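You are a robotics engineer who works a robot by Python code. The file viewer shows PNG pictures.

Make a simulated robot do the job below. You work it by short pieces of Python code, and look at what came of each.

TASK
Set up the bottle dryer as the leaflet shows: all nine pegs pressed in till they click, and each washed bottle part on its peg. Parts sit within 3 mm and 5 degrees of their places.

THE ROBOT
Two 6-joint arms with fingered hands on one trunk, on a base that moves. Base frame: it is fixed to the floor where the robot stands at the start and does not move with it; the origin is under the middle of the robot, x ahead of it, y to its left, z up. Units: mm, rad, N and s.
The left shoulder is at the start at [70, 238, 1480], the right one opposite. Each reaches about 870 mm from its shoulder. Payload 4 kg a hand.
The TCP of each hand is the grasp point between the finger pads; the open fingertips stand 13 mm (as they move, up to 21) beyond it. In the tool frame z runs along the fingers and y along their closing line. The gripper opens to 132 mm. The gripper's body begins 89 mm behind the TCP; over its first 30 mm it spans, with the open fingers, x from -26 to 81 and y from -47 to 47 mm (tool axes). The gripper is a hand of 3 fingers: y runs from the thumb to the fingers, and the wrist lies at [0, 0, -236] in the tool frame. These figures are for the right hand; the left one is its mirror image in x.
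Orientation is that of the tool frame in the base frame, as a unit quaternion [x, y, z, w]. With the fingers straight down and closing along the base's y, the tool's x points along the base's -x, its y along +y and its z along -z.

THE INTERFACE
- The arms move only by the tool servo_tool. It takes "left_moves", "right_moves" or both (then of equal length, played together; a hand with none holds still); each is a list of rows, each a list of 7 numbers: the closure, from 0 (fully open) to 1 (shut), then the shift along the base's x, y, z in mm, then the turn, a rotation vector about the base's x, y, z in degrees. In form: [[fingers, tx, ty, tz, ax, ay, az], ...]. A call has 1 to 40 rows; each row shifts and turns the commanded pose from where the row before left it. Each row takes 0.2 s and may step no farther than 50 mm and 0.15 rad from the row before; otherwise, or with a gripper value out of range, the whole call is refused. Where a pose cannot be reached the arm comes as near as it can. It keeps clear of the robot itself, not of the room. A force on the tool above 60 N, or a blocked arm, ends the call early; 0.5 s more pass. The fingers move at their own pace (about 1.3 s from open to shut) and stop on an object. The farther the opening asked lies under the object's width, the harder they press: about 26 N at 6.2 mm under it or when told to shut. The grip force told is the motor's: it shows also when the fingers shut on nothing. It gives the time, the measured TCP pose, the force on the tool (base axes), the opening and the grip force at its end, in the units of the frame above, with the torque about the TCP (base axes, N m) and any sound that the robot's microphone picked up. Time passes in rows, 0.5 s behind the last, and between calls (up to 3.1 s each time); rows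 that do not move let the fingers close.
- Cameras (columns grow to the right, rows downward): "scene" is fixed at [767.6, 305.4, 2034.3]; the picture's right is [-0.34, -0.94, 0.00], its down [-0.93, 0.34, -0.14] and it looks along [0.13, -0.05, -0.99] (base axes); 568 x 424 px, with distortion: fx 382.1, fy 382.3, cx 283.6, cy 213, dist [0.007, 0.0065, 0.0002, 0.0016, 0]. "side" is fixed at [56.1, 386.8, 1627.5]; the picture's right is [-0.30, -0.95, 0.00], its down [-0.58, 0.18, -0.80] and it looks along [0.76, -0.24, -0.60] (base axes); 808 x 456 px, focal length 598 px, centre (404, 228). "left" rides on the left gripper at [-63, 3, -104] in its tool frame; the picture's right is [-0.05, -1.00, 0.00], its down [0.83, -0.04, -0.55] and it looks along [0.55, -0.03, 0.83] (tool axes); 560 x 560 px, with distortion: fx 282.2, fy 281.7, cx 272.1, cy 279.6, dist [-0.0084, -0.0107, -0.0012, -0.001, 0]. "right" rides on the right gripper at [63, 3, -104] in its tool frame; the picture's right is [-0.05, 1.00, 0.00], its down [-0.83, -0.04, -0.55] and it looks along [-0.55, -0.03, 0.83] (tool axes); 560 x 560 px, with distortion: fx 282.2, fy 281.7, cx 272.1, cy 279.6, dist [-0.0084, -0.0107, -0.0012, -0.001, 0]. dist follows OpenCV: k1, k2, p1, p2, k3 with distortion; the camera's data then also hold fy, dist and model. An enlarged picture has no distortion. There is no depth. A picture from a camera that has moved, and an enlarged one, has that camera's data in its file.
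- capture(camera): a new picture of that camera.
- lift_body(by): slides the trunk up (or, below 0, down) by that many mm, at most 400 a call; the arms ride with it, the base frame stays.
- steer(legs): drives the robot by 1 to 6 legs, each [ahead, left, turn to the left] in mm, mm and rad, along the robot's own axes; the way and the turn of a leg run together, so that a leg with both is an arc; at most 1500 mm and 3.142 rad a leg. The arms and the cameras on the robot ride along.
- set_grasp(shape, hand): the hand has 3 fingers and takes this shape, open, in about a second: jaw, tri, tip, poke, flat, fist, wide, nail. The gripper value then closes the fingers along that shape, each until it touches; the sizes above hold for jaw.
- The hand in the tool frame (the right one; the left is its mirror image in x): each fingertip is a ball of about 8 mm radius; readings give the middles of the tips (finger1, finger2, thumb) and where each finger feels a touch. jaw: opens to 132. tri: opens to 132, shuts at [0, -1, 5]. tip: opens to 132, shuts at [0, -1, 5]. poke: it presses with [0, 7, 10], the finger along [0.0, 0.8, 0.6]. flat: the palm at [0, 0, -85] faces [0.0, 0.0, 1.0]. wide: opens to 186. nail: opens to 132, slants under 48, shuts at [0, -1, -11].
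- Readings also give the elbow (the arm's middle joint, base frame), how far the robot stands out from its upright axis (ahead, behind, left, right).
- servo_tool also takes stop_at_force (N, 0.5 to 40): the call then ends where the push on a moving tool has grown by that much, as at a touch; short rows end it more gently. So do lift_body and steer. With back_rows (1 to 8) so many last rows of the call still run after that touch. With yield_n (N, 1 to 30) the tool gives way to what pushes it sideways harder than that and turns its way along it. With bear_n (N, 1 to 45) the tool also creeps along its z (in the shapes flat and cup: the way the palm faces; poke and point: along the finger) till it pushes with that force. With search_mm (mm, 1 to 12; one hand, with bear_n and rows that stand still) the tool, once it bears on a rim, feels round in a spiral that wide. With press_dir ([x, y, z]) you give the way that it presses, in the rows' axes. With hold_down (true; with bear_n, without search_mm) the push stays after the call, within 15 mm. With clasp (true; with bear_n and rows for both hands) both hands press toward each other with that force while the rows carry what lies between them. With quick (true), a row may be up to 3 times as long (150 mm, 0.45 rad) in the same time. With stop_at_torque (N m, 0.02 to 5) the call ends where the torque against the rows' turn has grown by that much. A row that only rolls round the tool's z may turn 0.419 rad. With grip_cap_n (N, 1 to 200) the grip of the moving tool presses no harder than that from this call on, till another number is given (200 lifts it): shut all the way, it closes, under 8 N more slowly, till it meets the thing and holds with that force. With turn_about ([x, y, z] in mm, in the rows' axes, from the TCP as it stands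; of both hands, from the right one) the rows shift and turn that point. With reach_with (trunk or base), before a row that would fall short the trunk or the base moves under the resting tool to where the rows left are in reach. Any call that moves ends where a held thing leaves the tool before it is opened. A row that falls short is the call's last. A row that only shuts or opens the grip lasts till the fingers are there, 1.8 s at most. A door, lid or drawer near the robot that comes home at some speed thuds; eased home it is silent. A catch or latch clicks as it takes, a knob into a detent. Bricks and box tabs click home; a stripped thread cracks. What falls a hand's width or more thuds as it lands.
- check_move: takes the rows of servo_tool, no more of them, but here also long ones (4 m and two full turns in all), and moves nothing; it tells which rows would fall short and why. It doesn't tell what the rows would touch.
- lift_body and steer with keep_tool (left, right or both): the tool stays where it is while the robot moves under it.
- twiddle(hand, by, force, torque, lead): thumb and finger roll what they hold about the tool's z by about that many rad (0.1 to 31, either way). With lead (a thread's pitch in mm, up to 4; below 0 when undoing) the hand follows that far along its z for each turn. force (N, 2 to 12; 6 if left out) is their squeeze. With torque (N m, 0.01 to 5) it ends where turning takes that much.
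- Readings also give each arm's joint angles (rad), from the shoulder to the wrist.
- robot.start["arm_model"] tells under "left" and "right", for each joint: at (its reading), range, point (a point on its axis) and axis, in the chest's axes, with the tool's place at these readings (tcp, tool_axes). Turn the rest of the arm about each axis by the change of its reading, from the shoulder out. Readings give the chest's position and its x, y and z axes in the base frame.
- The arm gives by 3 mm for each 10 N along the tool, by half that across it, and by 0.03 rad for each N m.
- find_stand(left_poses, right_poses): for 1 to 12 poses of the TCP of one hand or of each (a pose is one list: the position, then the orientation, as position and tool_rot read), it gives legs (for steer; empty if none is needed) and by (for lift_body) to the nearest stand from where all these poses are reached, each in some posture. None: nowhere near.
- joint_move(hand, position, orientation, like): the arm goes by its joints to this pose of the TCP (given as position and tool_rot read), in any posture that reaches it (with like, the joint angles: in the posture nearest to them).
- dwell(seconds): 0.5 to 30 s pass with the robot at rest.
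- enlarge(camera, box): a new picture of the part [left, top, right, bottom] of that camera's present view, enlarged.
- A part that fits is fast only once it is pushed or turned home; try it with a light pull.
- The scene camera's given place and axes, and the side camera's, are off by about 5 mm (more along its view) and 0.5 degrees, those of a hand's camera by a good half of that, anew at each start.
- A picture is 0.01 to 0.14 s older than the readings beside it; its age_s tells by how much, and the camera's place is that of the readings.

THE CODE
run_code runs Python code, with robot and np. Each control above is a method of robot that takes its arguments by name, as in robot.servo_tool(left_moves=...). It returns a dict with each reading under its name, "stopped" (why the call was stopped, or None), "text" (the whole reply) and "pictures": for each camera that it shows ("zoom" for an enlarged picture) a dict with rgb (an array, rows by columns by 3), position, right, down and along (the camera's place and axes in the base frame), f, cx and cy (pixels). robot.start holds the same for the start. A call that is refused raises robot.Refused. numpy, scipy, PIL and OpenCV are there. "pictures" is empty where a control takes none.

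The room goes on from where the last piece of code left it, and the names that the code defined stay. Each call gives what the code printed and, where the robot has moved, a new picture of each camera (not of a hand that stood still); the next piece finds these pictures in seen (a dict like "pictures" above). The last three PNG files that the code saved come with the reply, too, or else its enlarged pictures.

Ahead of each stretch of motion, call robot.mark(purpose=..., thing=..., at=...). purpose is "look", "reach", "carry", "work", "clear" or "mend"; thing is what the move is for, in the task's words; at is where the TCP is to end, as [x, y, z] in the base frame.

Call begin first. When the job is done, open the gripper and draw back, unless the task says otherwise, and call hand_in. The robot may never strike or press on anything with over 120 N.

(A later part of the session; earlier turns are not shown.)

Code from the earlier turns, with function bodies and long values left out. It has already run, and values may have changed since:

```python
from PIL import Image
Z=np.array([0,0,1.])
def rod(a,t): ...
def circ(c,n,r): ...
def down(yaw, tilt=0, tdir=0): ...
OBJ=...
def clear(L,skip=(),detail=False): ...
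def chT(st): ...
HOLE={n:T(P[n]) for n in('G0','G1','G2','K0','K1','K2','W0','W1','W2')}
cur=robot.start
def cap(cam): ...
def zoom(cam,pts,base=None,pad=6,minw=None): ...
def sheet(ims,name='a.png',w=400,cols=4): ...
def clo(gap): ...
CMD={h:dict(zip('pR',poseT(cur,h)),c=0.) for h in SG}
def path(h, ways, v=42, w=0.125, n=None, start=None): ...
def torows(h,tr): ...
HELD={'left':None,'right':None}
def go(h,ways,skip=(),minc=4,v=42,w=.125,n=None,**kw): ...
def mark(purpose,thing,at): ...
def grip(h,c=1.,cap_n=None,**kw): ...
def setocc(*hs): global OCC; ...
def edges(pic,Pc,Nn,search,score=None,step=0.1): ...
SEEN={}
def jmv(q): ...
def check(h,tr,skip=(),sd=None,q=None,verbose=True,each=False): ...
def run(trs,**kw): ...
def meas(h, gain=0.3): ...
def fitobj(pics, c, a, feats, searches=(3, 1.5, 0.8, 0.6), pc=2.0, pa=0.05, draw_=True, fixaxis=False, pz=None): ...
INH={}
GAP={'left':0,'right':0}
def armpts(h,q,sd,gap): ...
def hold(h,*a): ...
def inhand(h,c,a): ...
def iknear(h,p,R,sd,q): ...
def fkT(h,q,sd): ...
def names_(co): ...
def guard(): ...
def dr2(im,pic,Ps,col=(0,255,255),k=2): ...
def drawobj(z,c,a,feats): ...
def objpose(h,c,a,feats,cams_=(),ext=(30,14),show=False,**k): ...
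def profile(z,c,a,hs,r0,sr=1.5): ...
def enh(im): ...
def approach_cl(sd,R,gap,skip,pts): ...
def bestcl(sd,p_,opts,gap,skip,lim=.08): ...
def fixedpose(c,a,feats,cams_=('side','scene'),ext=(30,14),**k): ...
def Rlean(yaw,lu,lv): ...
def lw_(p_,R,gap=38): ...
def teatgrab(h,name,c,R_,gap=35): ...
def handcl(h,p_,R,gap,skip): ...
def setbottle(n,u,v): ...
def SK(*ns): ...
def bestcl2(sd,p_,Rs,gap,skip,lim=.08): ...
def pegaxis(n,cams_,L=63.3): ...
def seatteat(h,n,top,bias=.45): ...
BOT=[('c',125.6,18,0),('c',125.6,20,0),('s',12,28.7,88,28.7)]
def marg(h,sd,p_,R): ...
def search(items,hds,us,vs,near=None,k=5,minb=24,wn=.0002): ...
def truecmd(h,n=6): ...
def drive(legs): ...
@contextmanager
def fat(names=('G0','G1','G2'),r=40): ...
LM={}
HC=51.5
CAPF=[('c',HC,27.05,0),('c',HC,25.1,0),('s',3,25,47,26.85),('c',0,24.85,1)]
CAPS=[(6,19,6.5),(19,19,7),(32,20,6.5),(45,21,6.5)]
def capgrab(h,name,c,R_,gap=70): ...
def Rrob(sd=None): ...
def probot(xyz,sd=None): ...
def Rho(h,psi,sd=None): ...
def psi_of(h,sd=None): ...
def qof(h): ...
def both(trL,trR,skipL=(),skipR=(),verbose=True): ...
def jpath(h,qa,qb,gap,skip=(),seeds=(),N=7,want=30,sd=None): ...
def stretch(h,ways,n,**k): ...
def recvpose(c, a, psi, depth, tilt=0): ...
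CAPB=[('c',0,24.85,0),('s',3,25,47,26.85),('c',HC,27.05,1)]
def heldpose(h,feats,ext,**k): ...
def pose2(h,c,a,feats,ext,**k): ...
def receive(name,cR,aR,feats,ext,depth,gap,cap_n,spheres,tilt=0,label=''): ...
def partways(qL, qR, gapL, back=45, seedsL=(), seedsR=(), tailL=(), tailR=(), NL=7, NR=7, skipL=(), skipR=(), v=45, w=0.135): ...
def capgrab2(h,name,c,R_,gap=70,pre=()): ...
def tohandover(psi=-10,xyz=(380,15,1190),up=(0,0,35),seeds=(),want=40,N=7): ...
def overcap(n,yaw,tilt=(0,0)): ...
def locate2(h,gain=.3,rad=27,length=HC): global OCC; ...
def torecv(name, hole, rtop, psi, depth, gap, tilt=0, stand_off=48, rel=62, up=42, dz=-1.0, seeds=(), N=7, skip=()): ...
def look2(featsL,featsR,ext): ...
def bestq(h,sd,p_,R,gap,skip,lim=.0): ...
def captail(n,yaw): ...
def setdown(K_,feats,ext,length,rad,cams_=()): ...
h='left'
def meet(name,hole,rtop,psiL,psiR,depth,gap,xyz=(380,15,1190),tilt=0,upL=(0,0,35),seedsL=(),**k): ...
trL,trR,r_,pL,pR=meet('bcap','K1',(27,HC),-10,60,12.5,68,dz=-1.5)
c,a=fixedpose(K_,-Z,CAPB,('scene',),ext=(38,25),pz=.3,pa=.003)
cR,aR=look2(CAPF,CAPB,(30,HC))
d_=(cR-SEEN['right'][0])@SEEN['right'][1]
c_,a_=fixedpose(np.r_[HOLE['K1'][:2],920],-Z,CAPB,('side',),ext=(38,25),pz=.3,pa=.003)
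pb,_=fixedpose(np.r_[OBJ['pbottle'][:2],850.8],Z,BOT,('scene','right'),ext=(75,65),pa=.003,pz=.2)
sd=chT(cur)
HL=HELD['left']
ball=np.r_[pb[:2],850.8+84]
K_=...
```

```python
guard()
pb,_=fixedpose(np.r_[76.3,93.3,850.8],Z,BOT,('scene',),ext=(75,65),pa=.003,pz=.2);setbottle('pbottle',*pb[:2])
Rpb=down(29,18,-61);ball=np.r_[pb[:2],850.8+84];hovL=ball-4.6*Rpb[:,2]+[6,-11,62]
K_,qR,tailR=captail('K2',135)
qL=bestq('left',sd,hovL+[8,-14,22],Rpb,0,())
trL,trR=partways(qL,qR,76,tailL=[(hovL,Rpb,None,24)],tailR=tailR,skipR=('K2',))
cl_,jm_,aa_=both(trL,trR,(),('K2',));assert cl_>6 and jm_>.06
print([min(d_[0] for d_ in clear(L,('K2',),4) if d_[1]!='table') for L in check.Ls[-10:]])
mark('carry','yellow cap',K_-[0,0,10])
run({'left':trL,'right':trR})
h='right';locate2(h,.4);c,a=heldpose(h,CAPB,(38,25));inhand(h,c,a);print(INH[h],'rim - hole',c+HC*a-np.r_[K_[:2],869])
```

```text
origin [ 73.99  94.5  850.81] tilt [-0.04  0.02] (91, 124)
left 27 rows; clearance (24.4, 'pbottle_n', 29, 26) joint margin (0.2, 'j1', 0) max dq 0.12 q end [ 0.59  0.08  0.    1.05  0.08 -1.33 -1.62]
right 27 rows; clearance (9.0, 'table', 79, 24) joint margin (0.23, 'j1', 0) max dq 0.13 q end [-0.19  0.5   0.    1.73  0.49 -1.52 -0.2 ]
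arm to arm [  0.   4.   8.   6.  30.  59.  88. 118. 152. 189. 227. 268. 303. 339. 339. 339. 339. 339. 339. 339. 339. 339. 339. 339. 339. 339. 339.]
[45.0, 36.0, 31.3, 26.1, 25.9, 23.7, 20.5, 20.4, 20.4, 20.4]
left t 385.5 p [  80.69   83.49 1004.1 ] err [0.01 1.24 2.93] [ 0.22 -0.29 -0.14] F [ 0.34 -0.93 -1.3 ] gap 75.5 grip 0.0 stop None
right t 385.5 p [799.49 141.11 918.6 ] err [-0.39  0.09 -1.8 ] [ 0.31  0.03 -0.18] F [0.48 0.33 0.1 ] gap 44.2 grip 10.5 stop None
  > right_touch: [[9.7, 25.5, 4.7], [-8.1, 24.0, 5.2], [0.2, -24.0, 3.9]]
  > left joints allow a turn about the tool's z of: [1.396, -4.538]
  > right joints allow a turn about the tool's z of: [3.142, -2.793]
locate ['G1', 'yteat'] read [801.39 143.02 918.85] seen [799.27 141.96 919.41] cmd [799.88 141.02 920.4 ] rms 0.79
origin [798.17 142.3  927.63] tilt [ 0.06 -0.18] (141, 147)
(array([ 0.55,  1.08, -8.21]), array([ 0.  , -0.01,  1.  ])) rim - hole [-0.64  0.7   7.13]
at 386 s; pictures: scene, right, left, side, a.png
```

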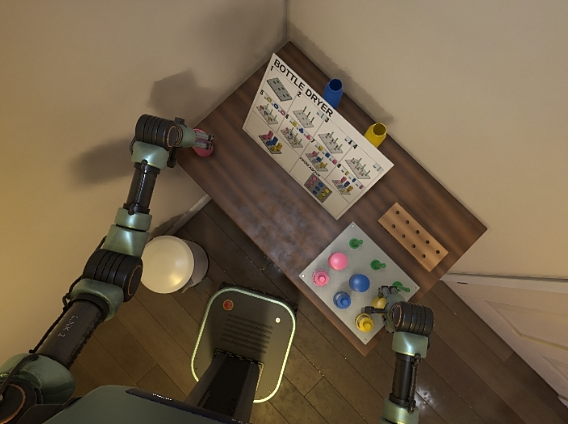

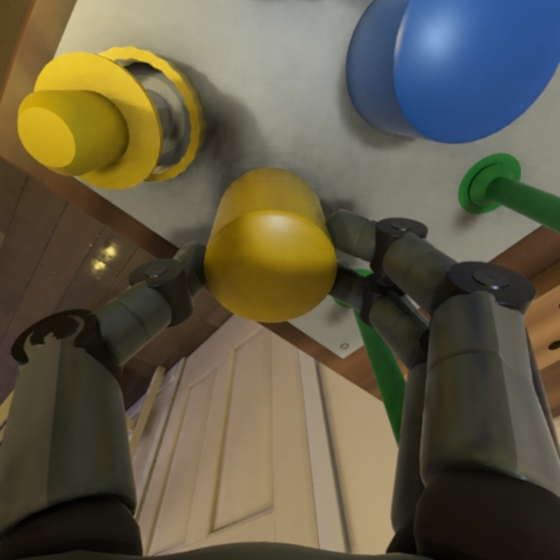

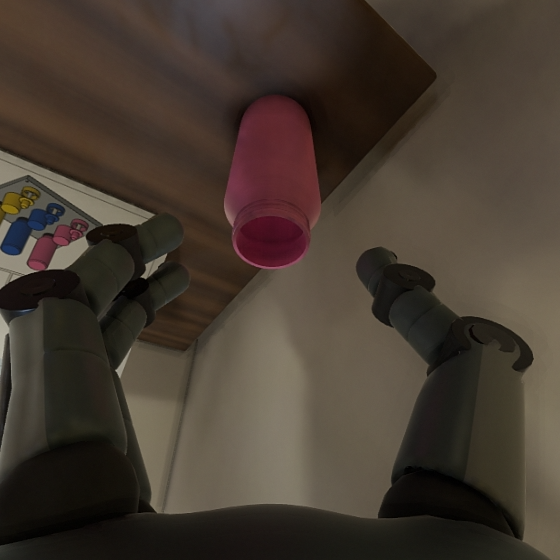

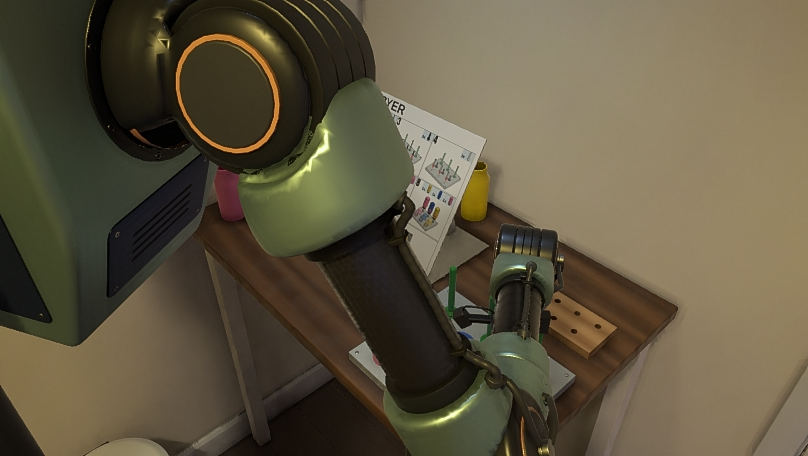

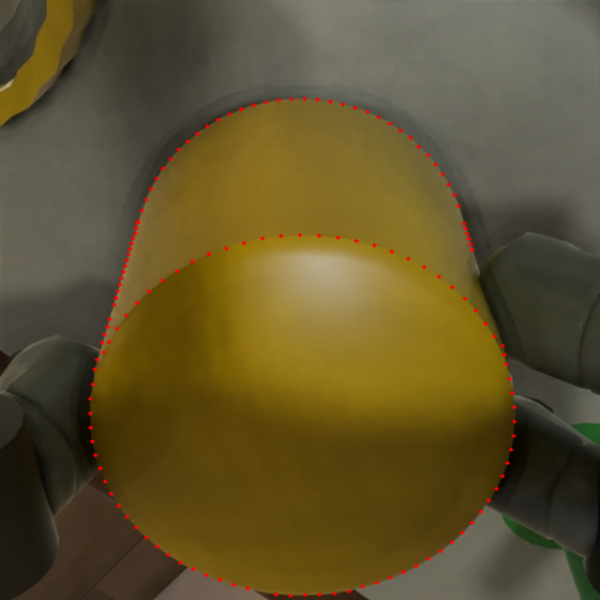

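```python
guard()
cY,aY=setdown(K_,CAPB,(38,25),HC,27)
h='left';meas(h,gain=.3)
c,a=pose2(h,np.r_[pb[:2],850.8],Z,BOT,(30,125),searches=(4,2.5,1.5,.8,.6),pc=4,pa=.003);z_=pose2.z
print(c-SEEN[h][0])
print([(o_[0],o_[1].mean().round(2)) for o_ in profile(z_,c,Z,np.arange(2,104,6.),28.5,2)])
drawobj(z_,c,Z,[('c',0,28.7),('c',94,28.7),('c',111,20),('c',125.6,20),('c',125.6,18)])
sheet([enh(z_['rgb']),z_['ov']],w=800)
```

```text
right t 387.1 p [801.88 141.99 909.7 ] err [1.93 0.86 0.42] [-0.06 -0.15 -0.12] F [-0.93  1.09  1.  ] gap 44.2 grip 10.0 stop None
  > right_touch: [[9.3, 25.3, 4.9], [-7.9, 24.8, 4.9], [-0.3, -24.3, 4.3]]
  > right joints allow a turn about the tool's z of: [3.142, -2.793]
locate ['G1', 'bcap', 'yteat'] read [801.38 142.96 911.03] seen [799.88 141.39 910.01] cmd [799.95 141.13 909.28] rms 0.71
origin [798.83 141.69 918.44] tilt [0.13 0.  ] (132, 141)
mouth - hole [ 0.08  0.26 -2.06] end [-0.04  0.25]
left sees origin [ 73.78  94.91 848.52] axis [-0. -0.  1.] (122, 147)
[  -6.12   12.21 -152.48]
[(np.float64(2.0), np.float64(28.6)), (np.float64(8.0), np.float64(28.65)), (np.float64(14.0), np.float64(28.7)), (np.float64(20.0), np.float64(28.65)), (np.float64(26.0), np.float64(28.65)), (np.float64(32.0), np.float64(28.6)), (np.float64(38.0), np.float64(28.65)), (np.float64(44.0), np.float64(28.65)), (np.float64(50.0), np.float64(28.7)), (np.float64(56.0), np.float64(28.65)), (np.float64(62.0), np.float64(28.7)), (np.float64(68.0), np.float64(28.65)), (np.float64(74.0), np.float64(28.65)), (np.float64(80.0), np.float64(28.65)), (np.float64(86.0), np.float64(28.7)), (np.float64(92.0), np.float64(28.7)), (np.float64(98.0), np.float64(28.65))]
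at 387 s; pictures: scene, right, side, r.png, a.png
```

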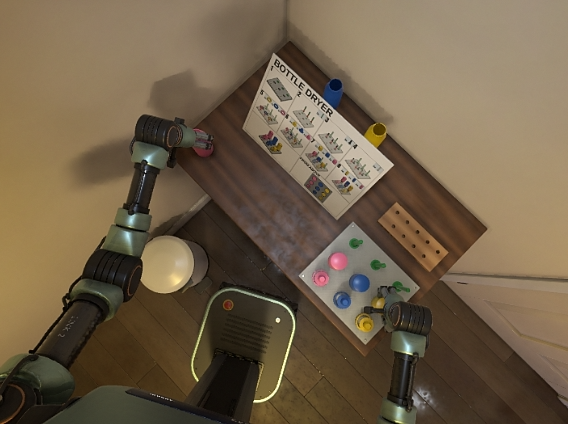

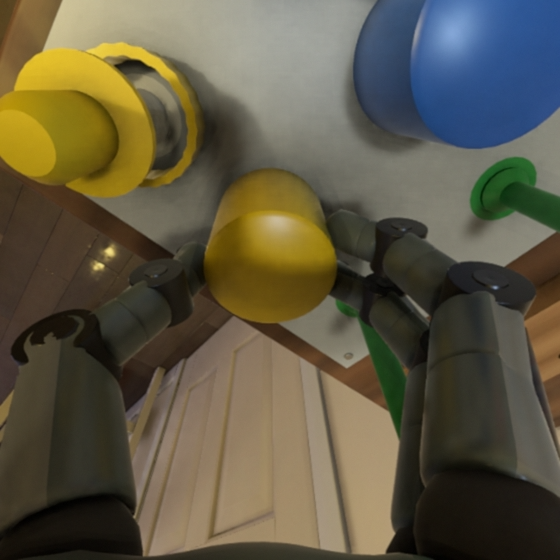

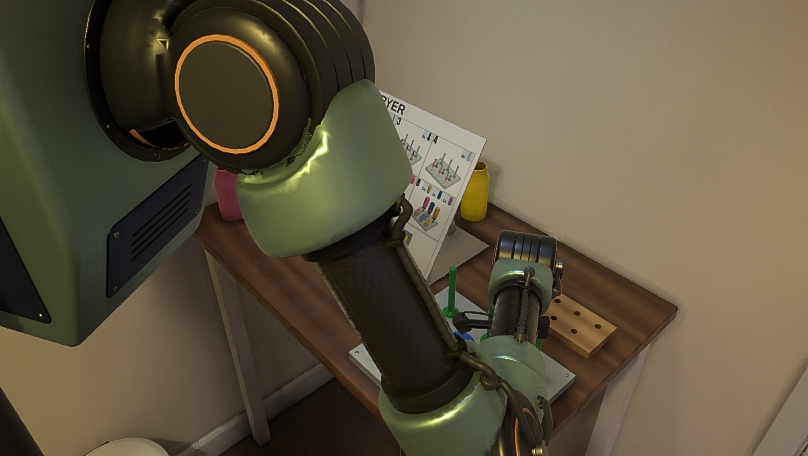

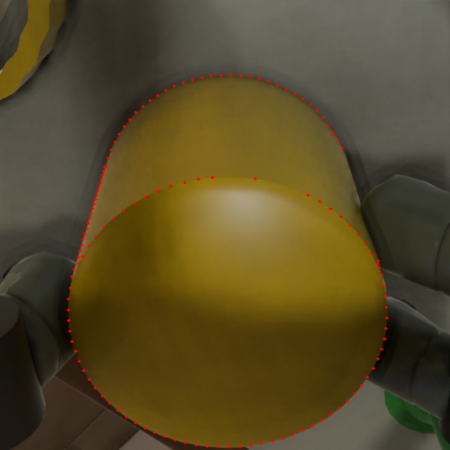

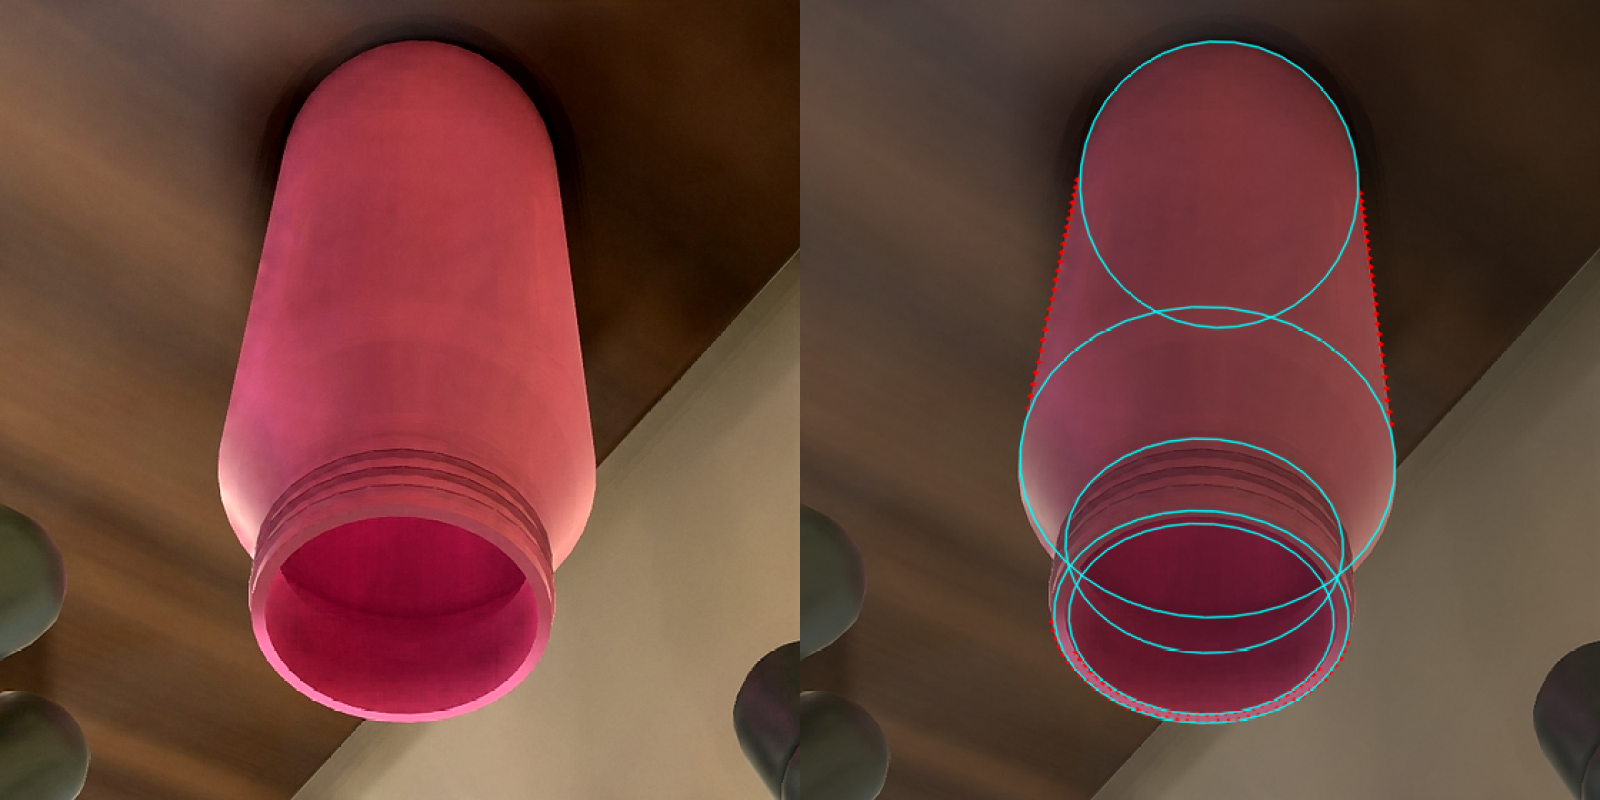

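```python
guard()
c,a=pose2(h,c,Z,[('s',4,28.7,94,28.7),('c',0,28.7,1)],(30,125),pa=.0005);z_=pose2.z
def edgescore(z,c,hh,r,ts):
    vv=z['position']-c;vv[2]=0;vv/=np.linalg.norm(vv);sx=np.cross(Z,vv);rad=np.cos(ts)[:,None]*vv+np.sin(ts)[:,None]*sx
    s,g=edges(z,c+hh*Z+r*rad,rad,.7);return np.mean(np.minimum(g,8)*np.exp(-(s/.25)**2))
full=np.linspace(0,2*np.pi,60,endpoint=False);far=np.pi+np.linspace(-1,1,30);side_=np.r_[np.linspace(1.3,1.9,12),-np.linspace(1.3,1.9,12)]
for nm,ts,hs,rs in(('inner',full,np.arange(123,129,.25),np.arange(17,19.5,.15)),('outer',far,np.arange(123,129,.25),np.arange(19.6,21.5,.15)),('shoulder',side_,np.arange(90,104,.5),[28.7])):
    S_=sorted([(round(edgescore(z_,c,h_,r_,ts),2),h_,round(r_,2)) for h_ in hs for r_ in rs],reverse=True);print(nm,S_[:4])
```

```text
left sees origin [ 73.74  94.97 848.09] axis [-0. -0.  1.] (86, 86)
inner [(np.float64(6.12), np.float64(125.25), np.float64(18.65)), (np.float64(5.83), np.float64(125.5), np.float64(18.5)), (np.float64(5.45), np.float64(125.5), np.float64(18.65)), (np.float64(5.18), np.float64(125.25), np.float64(18.5))]
outer [(np.float64(6.64), np.float64(125.5), np.float64(20.35)), (np.float64(6.51), np.float64(125.25), np.float64(20.65)), (np.float64(6.03), np.float64(125.75), np.float64(20.05)), (np.float64(5.98), np.float64(125.0), np.float64(20.95))]
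shoulder [(np.float64(7.56), np.float64(96.5), 28.7), (np.float64(6.15), np.float64(97.0), 28.7), (np.float64(6.09), np.float64(96.0), 28.7), (np.float64(4.04), np.float64(95.5), 28.7)]
at 387 s; pictures: 2095_zoom.png
```

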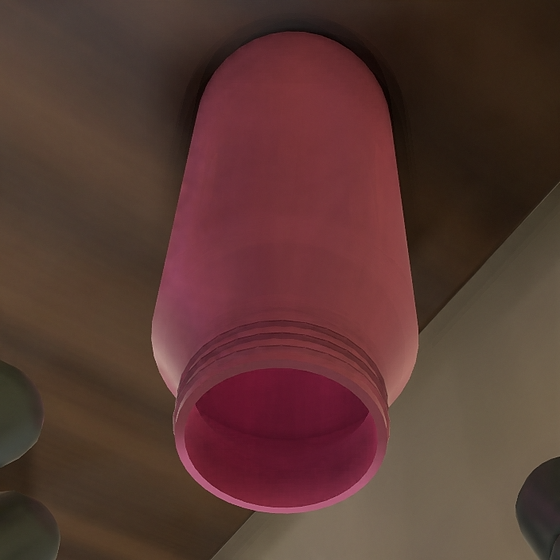

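```python
guard()
HB=125.3
BOTF=[('c',HB,18.6,0),('c',HB,20.55,-1),('s',4,28.7,94,28.7),('c',0,28.7,1)]
BOTB=[('c',0,28.7,0),('s',4,28.7,94,28.7),('c',96.5,28.7,1)]
BOTS=[(8,21,8)]+[(h_,19,10) for h_ in(24,42,60,78,90)]+[(105,17,8),(119,15,6.5)]
def botgrab(name,c,R_,hb=84,gap=74,slant=(0,0,0),cap_n=14):
    h='left';tgt=c+[0,0,hb]-4.6*R_[:,2]-.9*R_[:,1]+.75*(CMD[h]['p']-SEEN[h][0]);print(tgt)
    go(h,[(tgt+[0,0,24]+np.array(slant),R_,clo(gap+2),22),(tgt,R_,clo(gap),16)],skip=SK(name),minc=8)
    meas(h,gain=0)
    c,a=pose2(h,c,Z,BOTF,(30,HB),pa=.01,searches=(4,2.5,1.5,.8,.6),pc=4);sheet([pose2.z['ov']],w=500)
    d_=(c+[0,0,hb]-SEEN[h][0])@SEEN[h][1];e=d_-[0,.9,4.6];print('ball-p',d_)
    if np.abs(e).max()<5.5:
        e=SEEN[h][1]@e;e[2]=0;s_=dict(CMD[h]);rows=[]
        if np.abs(e).max()>1.4: s_['p']=s_['p']+.8*e;rows=[dict(s_,c=clo(gap-5))]
        run({h:rows+[dict(s_,c=1.)]},grip_cap_n=cap_n);meas(h,gain=0);c,a=pose2(h,c,Z,BOTF,(30,HB));sheet([pose2.z['ov']],w=500)
        for k in SK(name): OBJ.pop(k)
        hold(h,name,c,a,BOTS);print(INH[h])
    return c,a
c,a=pose2(h,c,Z,BOTF,(30,HB),pa=.003)
mark('reach','pink bottle',c+[0,0,88])
c,a=botgrab('pbottle',c,Rpb)
```

```text
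left sees origin [ 73.75  94.98 848.1 ] axis [-0.  0.  1.] (196, 196)
[ 74.1   93.14 936.87]
left 5 rows; clearance (38.7, 'lwall', 23, 2) joint margin (0.32, 'j1', 0) max dq 0.13 q end [ 0.71  0.07  0.    0.65  0.07 -1.04 -1.64]
left t 388.6 p [ 74.12  91.69 936.8 ] err [ 0.02 -1.45 -0.07] [-0.44 -0.01 -0.01] F [-0.02  0.67 -0.5 ] gap 75.5 grip 0.0 stop None
  > right_touch: [[9.3, 25.4, 5.2], [-7.7, 23.1, 5.2], [-0.2, -24.0, 3.7]]
  > left joints allow a turn about the tool's z of: [1.222, -4.538]
left sees origin [ 75.01  94.87 849.53] axis [-0.  0.  1.] (197, 197)
ball-p [0.6  2.58 2.85]
left t 390.4 p [ 75.11  91.46 936.3 ] err [-0.15 -2.36 -0.57] [-0.28 -0.01 -0.03] F [ 0.14 -0.17  0.6 ] gap 48.7 grip 13.9 stop None
  > left_touch: [[-10.0, 27.0, 6.8], [8.8, 27.2, 3.5], [-0.2, -27.1, 3.5]]
  > right_touch: [[8.8, 24.6, 5.2], [-8.0, 24.2, 4.8], [0.0, -24.5, 3.4]]
  > left joints allow a turn about the tool's z of: [1.222, -4.538]
left sees origin [ 73.85  94.65 849.12] axis [0.01 0.   1.  ] (194, 194)
(array([-24.12,   0.24,  82.3 ]), array([ 0.3 ,  0.01, -0.95]))
at 390 s; pictures: scene, left, side, a.png
```

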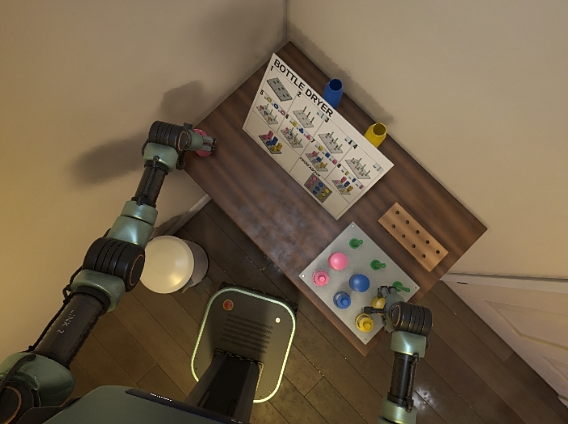

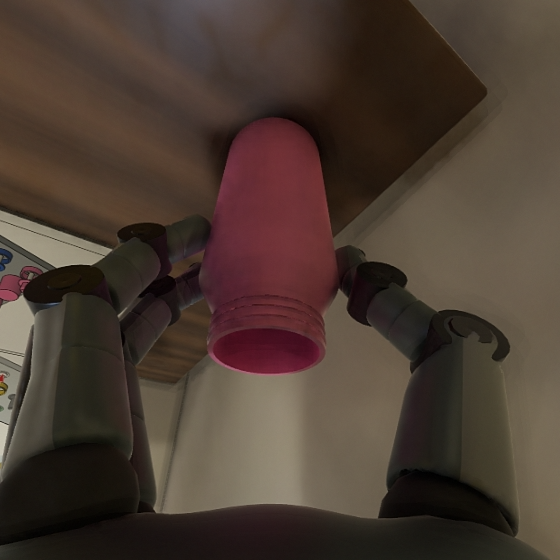

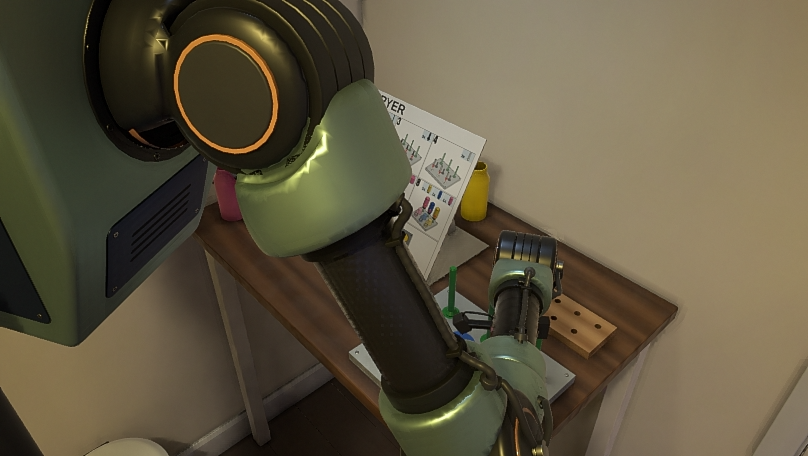

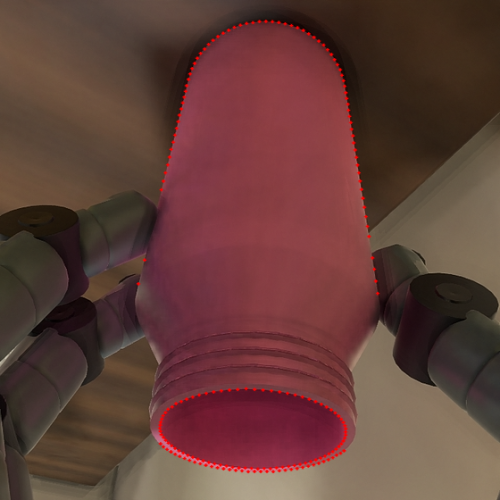

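```python
guard()
def hopose(psi,xyz):
    RL=Rho('left',psi);ct,at=INH['left'];a=Rrob()[:,1];v=np.cross(RL@at,a);s=np.linalg.norm(v);RL=rod(v/s,np.arctan2(s,(RL@at)@a))@RL
    return probot(xyz),RL
def tohandover(psi=-10,xyz=(380,15,1190),up=(0,0,35),seeds=(),want=40,N=7):
    sd=chT(cur);pL,RL=hopose(psi,xyz);p0=CMD['left']['p']+up
    qa=iknear('left',p0,CMD['left']['R'],sd,qof('left'));qb=iknear('left',pL,RL,sd,np.array([-.1,0,0,1.86,1.6,-1.56,np.radians(psi)+.2]))
    with fat(): viaL=jpath('left',qa,qb,GAP['left'],seeds=seeds,N=N,want=want)
    return path('left',[(p0,None,None,25)]+viaL+[(pL,RL,None)],v=45,w=.135),pL,RL,qb
guard()
trL,trR,r_,pL,pR=meet('ycap','K2',(27,HC),-90,90,24,76,xyz=(450,35,1190),tilt=-20,dz=-.7,stand_off=58)
print(check('left',trL[2:],()),len(trL),len(trR));print([s_['p'].round() for s_ in trL])
print(robot.check_move(left_moves=torows('left',trL+[trL[-1]]*(len(trR)-len(trL))),right_moves=torows('right',trR+[trR[-1]]*(len(trL)-len(trR))))['text'][:100])
```

```text
left 24 rows; clearance (210.8, 'lwall', 54, 0) joint margin (0.25, 'j1', 0) max dq 1.53 q end [-0.1   0.09  0.    1.86  1.6  -1.24 -1.38]
right 24 rows; clearance (19.0, 'bcap', 6, 3) joint margin (0.43, 'j5', 6) max dq 0.14 q end [-0.14  0.29  0.    1.87  1.8  -1.14 -1.41]
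arm to arm [292. 292. 292. 292. 291. 286. 278. 264. 253. 243. 234. 218. 197. 175. 152. 129. 108.  89.  73.  60.  46.  34.  30.  29.]
own part 12.010284869471938
--together
left 24 rows; clearance (-4.9, 'table', 44, 0) joint margin (0.25, 'j1', 16) max dq 0.17 q end [-0.1   0.09  0.    1.86  1.6  -1.24 -1.38]
right 24 rows; clearance (19.0, 'bcap', 6, 3) joint margin (0.43, 'j5', 6) max dq 0.14 q end [-0.14  0.29  0.    1.87  1.8  -1.14 -1.41]
arm to arm [339. 339. 339. 339. 339. 339. 339. 339. 339. 339. 315. 273. 233. 196. 161. 131. 108.  89.  73.  60.  46.  34.  30.  29.]
left 15 rows; clearance (28.3, 'table', 53, 0) joint margin (0.25, 'j1', 14) max dq 0.25 q end [-0.1   0.09  0.    1.86  1.6  -1.24 -1.38]
(28.3, 0.25) 17 24
[array([ 75.,  94., 949.]), array([ 75.,  94., 967.]), array([ 86.,  92., 983.]), array([114.,  88., 997.]), array([ 137.,   83., 1012.]), array([ 161.,   78., 1028.]), array([ 185.,   73., 1044.]), array([ 210.,   68., 1061.]), array([ 234.,   62., 1077.]), array([ 259.,   56., 1094.]), array([ 283.,   50., 1111.]), array([ 306.,   44., 1127.]), array([ 329.,   37., 1144.]), array([ 352.,   31., 1160.]), array([ 374.,   25., 1176.]), array([ 388.,   20., 1186.]), array([ 394.,   19., 1190.])]
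every row is in reach
left fingertips at the last pose, as now bent (base frame): [[863.0, 354.0, 12
at 390 s; pictures: scene, side
```

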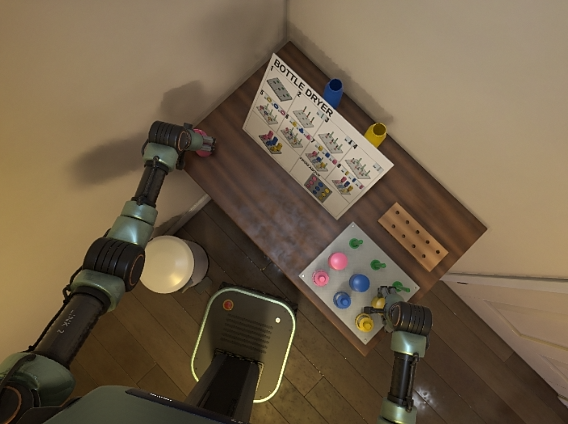

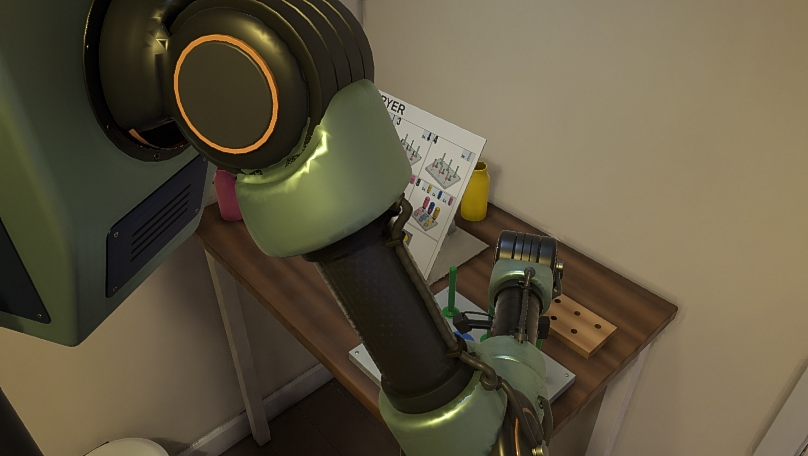

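```python
guard()
mark('carry','pink bottle',pL)
run({'left':trL,'right':trR});assert cur['left_finger_gap']>44
c_,a_=fixedpose(K_,-Z,CAPB,('side','scene'),ext=(38,25),pz=.5,pa=.003);print('yellow cap',c_-K_);Image.open('a.png').save('c.png');LM['ycap']=(c_.copy(),24.85)
cR,aR=look2(BOTF,BOTB,(30,HB))
```

```text
left t 395.6 p [ 393.53   18.37 1190.5 ] err [-0.07 -0.49  0.5 ] [-0.    0.15 -0.  ] F [ 0.22  0.01 -0.3 ] gap 48.2 grip 13.9 stop None
right t 395.6 p [ 502.6    81.65 1188.5 ] err [ 1.04  1.69 -1.3 ] [-0.14 -0.03  0.  ] F [-0.15  0.4  -0.3 ] gap 74.7 grip 0.0 stop None
  > left_touch: [[-10.4, 27.1, 7.2], [9.4, 27.3, 4.5], [1.2, -26.9, 3.5]]
  > left joints allow a turn about the tool's z of: [1.571, -4.363]
  > right joints allow a turn about the tool's z of: [4.363, -1.571]
origin [798.28 141.4  920.6 ] tilt [-0.    0.01] (154, 236)
yellow cap [-0.58 -0.05  0.1 ]
left sees origin [ 465.29   61.46 1190.07] axis [-0.86 -0.5   0.  ] (186, 187)
(array([-22.93,   0.22,  82.83]), array([ 0.29,  0.  , -0.96]))
right sees origin [ 456.32   64.27 1191.19] axis [-0.84 -0.54  0.03] (101, 103)
in right tool frame [ 9.16  2.53 48.9 ] [0.4  0.03 0.92]
at 396 s; pictures: scene, right, left, side, a.png, c.png, b.png
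```

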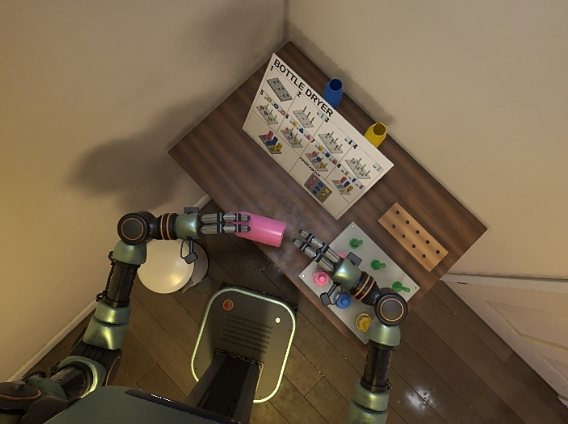

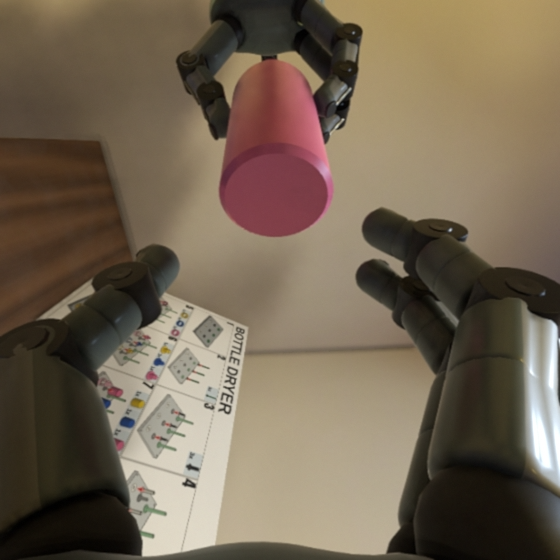

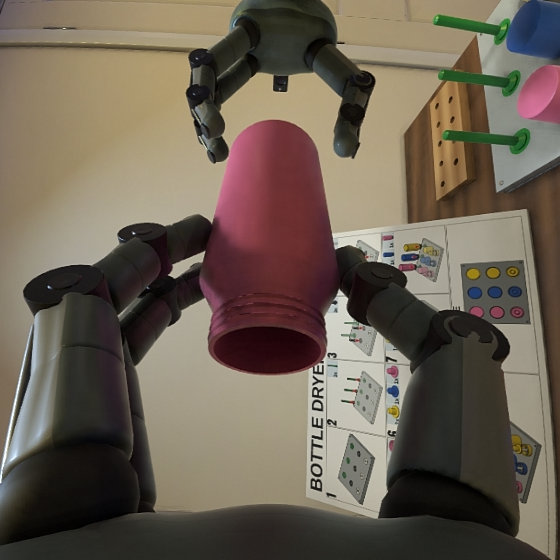

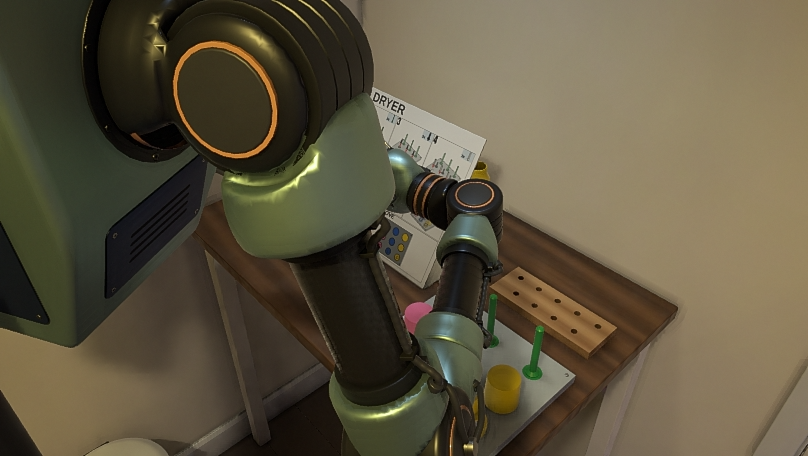

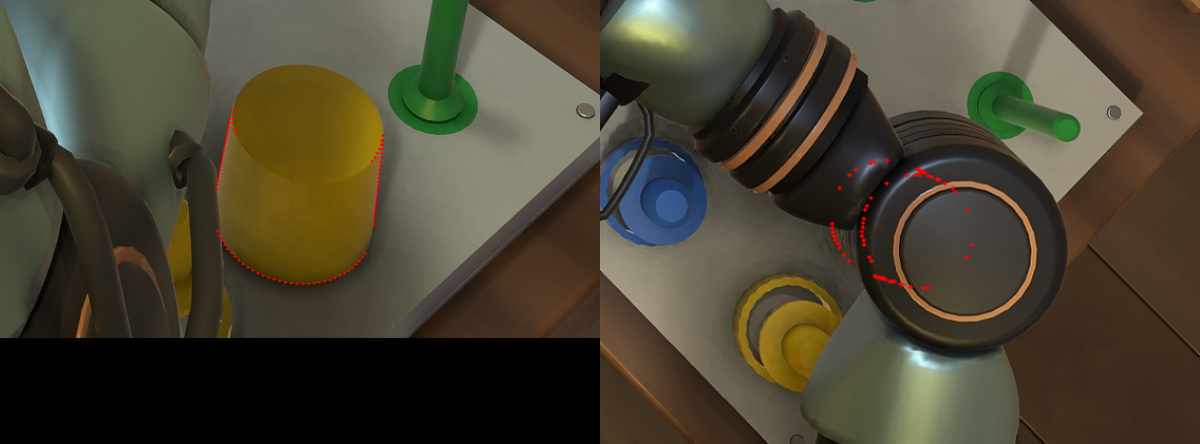

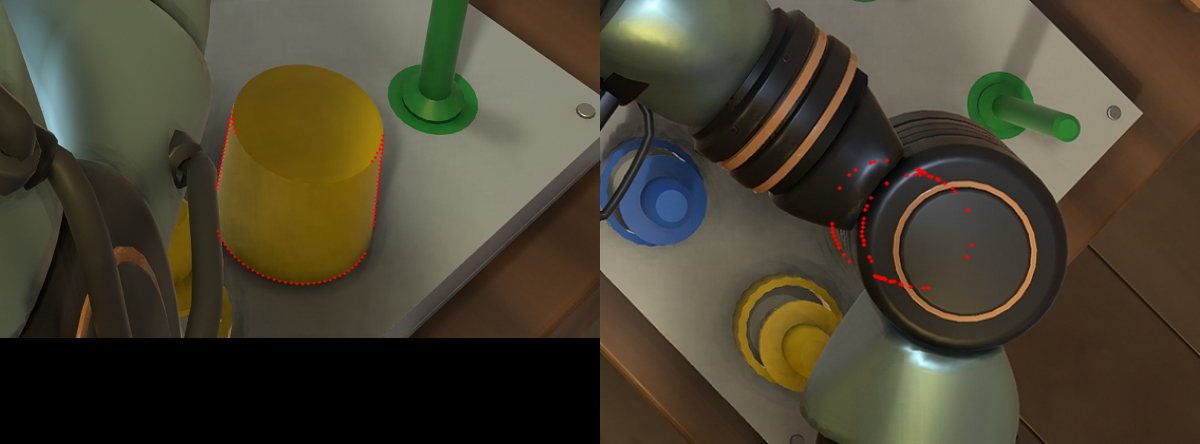

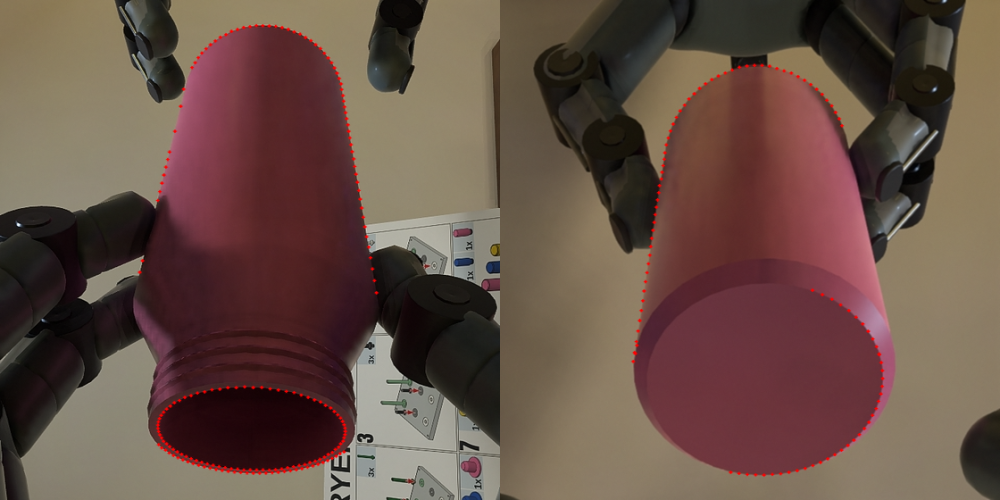

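```python
guard();setocc()
yb=np.array([429.5,484.5,850.8])
zs=[zoom(x_,np.vstack([circ(yb,Z,32),circ(yb+[0,0,126],Z,32)]),pad=4,minw=60) for x_ in('side','scene')]
for r_b in(27.6,28,28.4,28.8):
    c_,a_=fitobj(zs,yb,Z,[('s',8,r_b,90,r_b),('c',125.4,18.2,0),('c',125.4,20.1,-1)],pa=.001,pz=.01,draw_=False)
    print(r_b,c_,fitobj.q,[np.median(np.array([o_[1] for o_ in profile(z_,c_,Z,np.arange(10,90,4.),28,2)]),axis=0) for z_ in zs])
ct,at=INH['left'];cL=SEEN['left'][0]+SEEN['left'][1]@ct;aL=SEEN['left'][1]@at
z3=zoom('scene',np.vstack([circ(cL,aL,32),circ(cL+126*aL,aL,32)]),pad=4,minw=60)
print('held',np.median(np.array([o_[1] for o_ in profile(z3,cL,aL,np.arange(8,60,4.),28,4)]),axis=0))
for z_ in zs: drawobj(z_,c_,Z,[('c',0,25),('c',3,28),('c',97,28),('c',125.4,20.1),('c',125.4,18.2)])
sheet([zs[0]['ov'],enh(z3['rgb'])],w=800)
```

```text
27.6 [430.65 483.45 850.8 ] (184, 261) [array([28.3 , 28.45]), array([28., 28.])]
28 [430.64 483.45 850.8 ] (213, 259) [array([28.25, 28.45]), array([28., 28.])]
28.4 [430.71 483.49 850.8 ] (193, 263) [array([28.35, 28.1 ]), array([27.9, 28.1])]
28.8 [430.66 483.47 850.8 ] (195, 263) [array([28.2, 28.1]), array([28., 28.])]
held [27.8 28.2]
at 396 s; pictures: a.png
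```

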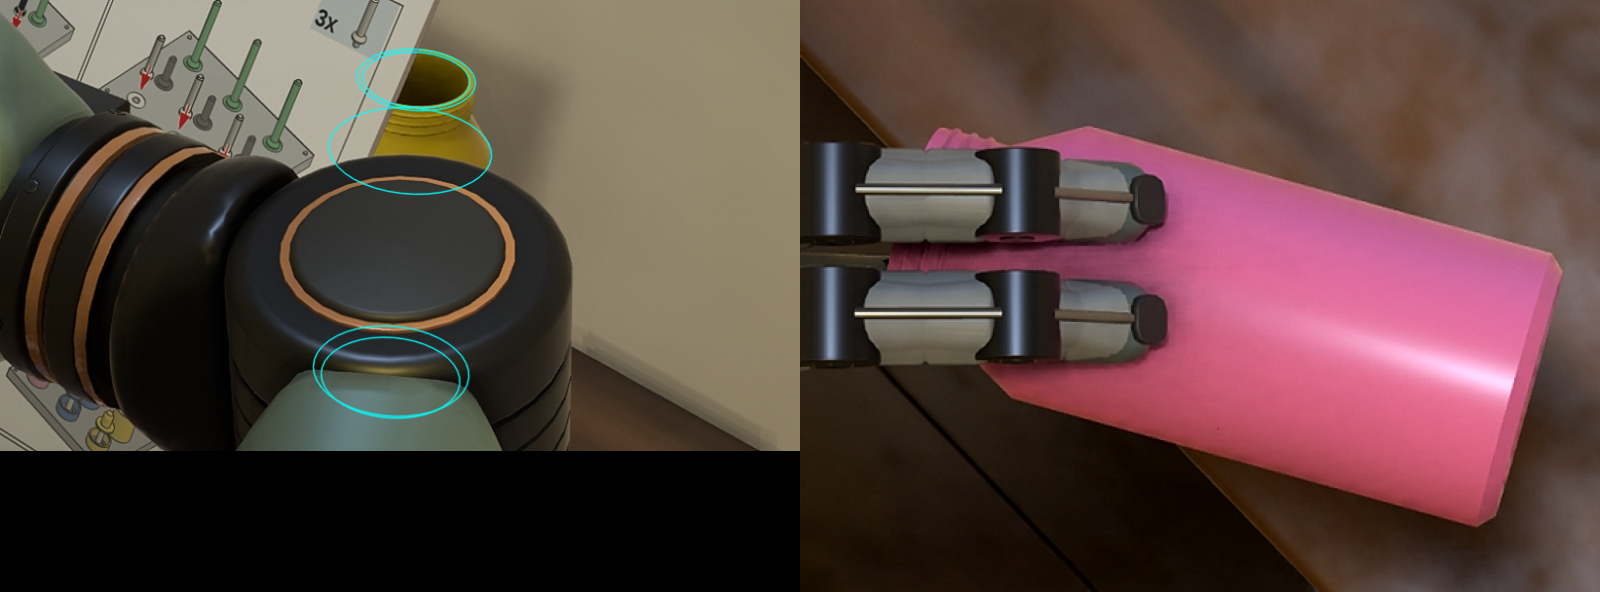

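```python
guard()
BOTF=[('c',HB,18.15,0),('c',HB,20.05,-1),('s',6,28,95,28),('c',3,28,1)]
BOTB=[('c',0,25,0),('c',3,28,1),('s',6,28,95,28),('c',97.1,28,1)]
BOT=[('c',HB,18.15,0),('c',HB,20.05,-1),('s',12,28,90,28)]
cam_=cap('left')['position'];cL0=cam_+(cL-cam_)*28/28.7-3*aL
cL,aL=pose2('left',cL0,aL,BOTF,(30,HB));inhand('left',cL,aL);hold('left','pbottle',cL,aL,BOTS)
cR,aR=look2(BOTF,BOTB,(30,HB))
```

```text
left sees origin [ 465.48   59.06 1190.07] axis [-0.86 -0.5   0.  ] (188, 190)
left sees origin [ 465.48   59.07 1190.07] axis [-0.86 -0.5   0.  ] (190, 192)
(array([-24.7 ,   0.22,  81.22]), array([ 0.29,  0.  , -0.96]))
right sees origin [ 467.52   62.53 1193.04] axis [-0.86 -0.51  0.01] (185, 187)
in right tool frame [12.69  4.37 38.12] [0.36 0.01 0.93]
at 396 s; pictures: b.png
```

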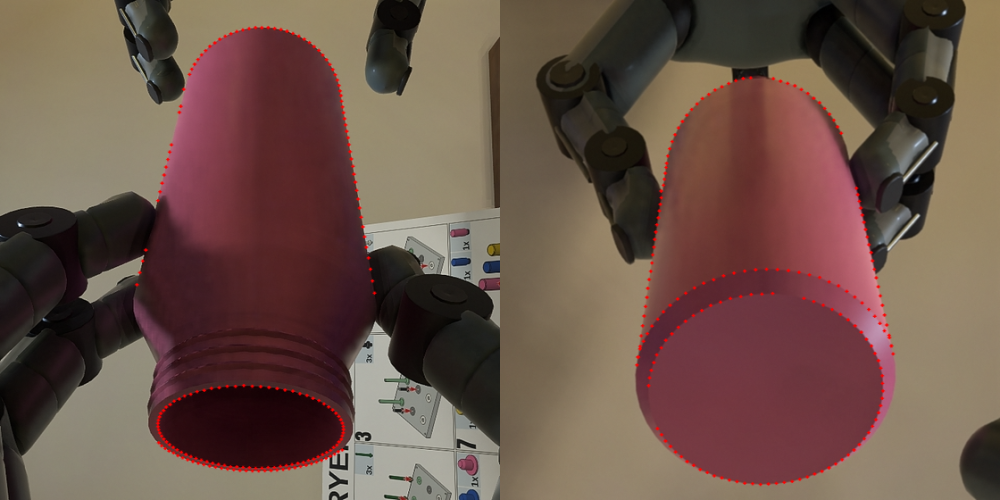

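```python
guard()
r_=receive('pbottle',cR,aR,BOTB,(30,HB),25,73,14,BOTS,tilt=-20,label='pink bottle')
```

```text
right t 397.0 p [ 448.63   48.37 1191.6 ] err [-0.29 -1.15 -2.01] [-0.35  0.29 -0.08] F [-0.13 -0.27  0.4 ] gap 74.0 grip 0.0 stop None
  > left_touch: [[-9.9, 27.0, 4.9], [9.1, 26.6, 5.1], [1.1, -26.8, 3.9]]
  > right joints allow a turn about the tool's z of: [4.363, -1.571]
right sees origin [ 466.92   64.29 1191.68] axis [-0.86 -0.51  0.01] (179, 188)
ball plane centre in tool [-0.99 -0.11  4.1 ] axis [ 0.34 -0.01  0.94]
right t 398.5 p [ 449.16   48.56 1191.4 ] err [ 0.24 -0.96 -2.21] [-0.35  0.29 -0.08] F [-0.17 -0.36  1.  ] gap 49.7 grip 13.7 stop None
  > left_touch: [[-9.9, 27.1, 6.2], [9.5, 27.3, 4.2], [1.2, -26.6, 4.6]]
  > right_touch: [[9.6, 25.4, 6.0], [-9.3, 26.7, 3.8], [-1.9, -28.5, 3.9]]
  > right joints allow a turn about the tool's z of: [4.363, -1.571]
[[12.0, 32.0, 4.8], [-12.2, 32.1, 5.3], [0.0, -34.0, 3.7]] left F [ 0.38  0.59 -0.7 ] left gap 48.2
right sees origin [ 467.37   64.77 1191.67] axis [-0.86 -0.51  0.  ] (177, 185)
(array([ -9.83,   0.17, -19.47]), array([ 0.34, -0.01,  0.94]))
at 399 s; pictures: scene, right, side, a.png
```

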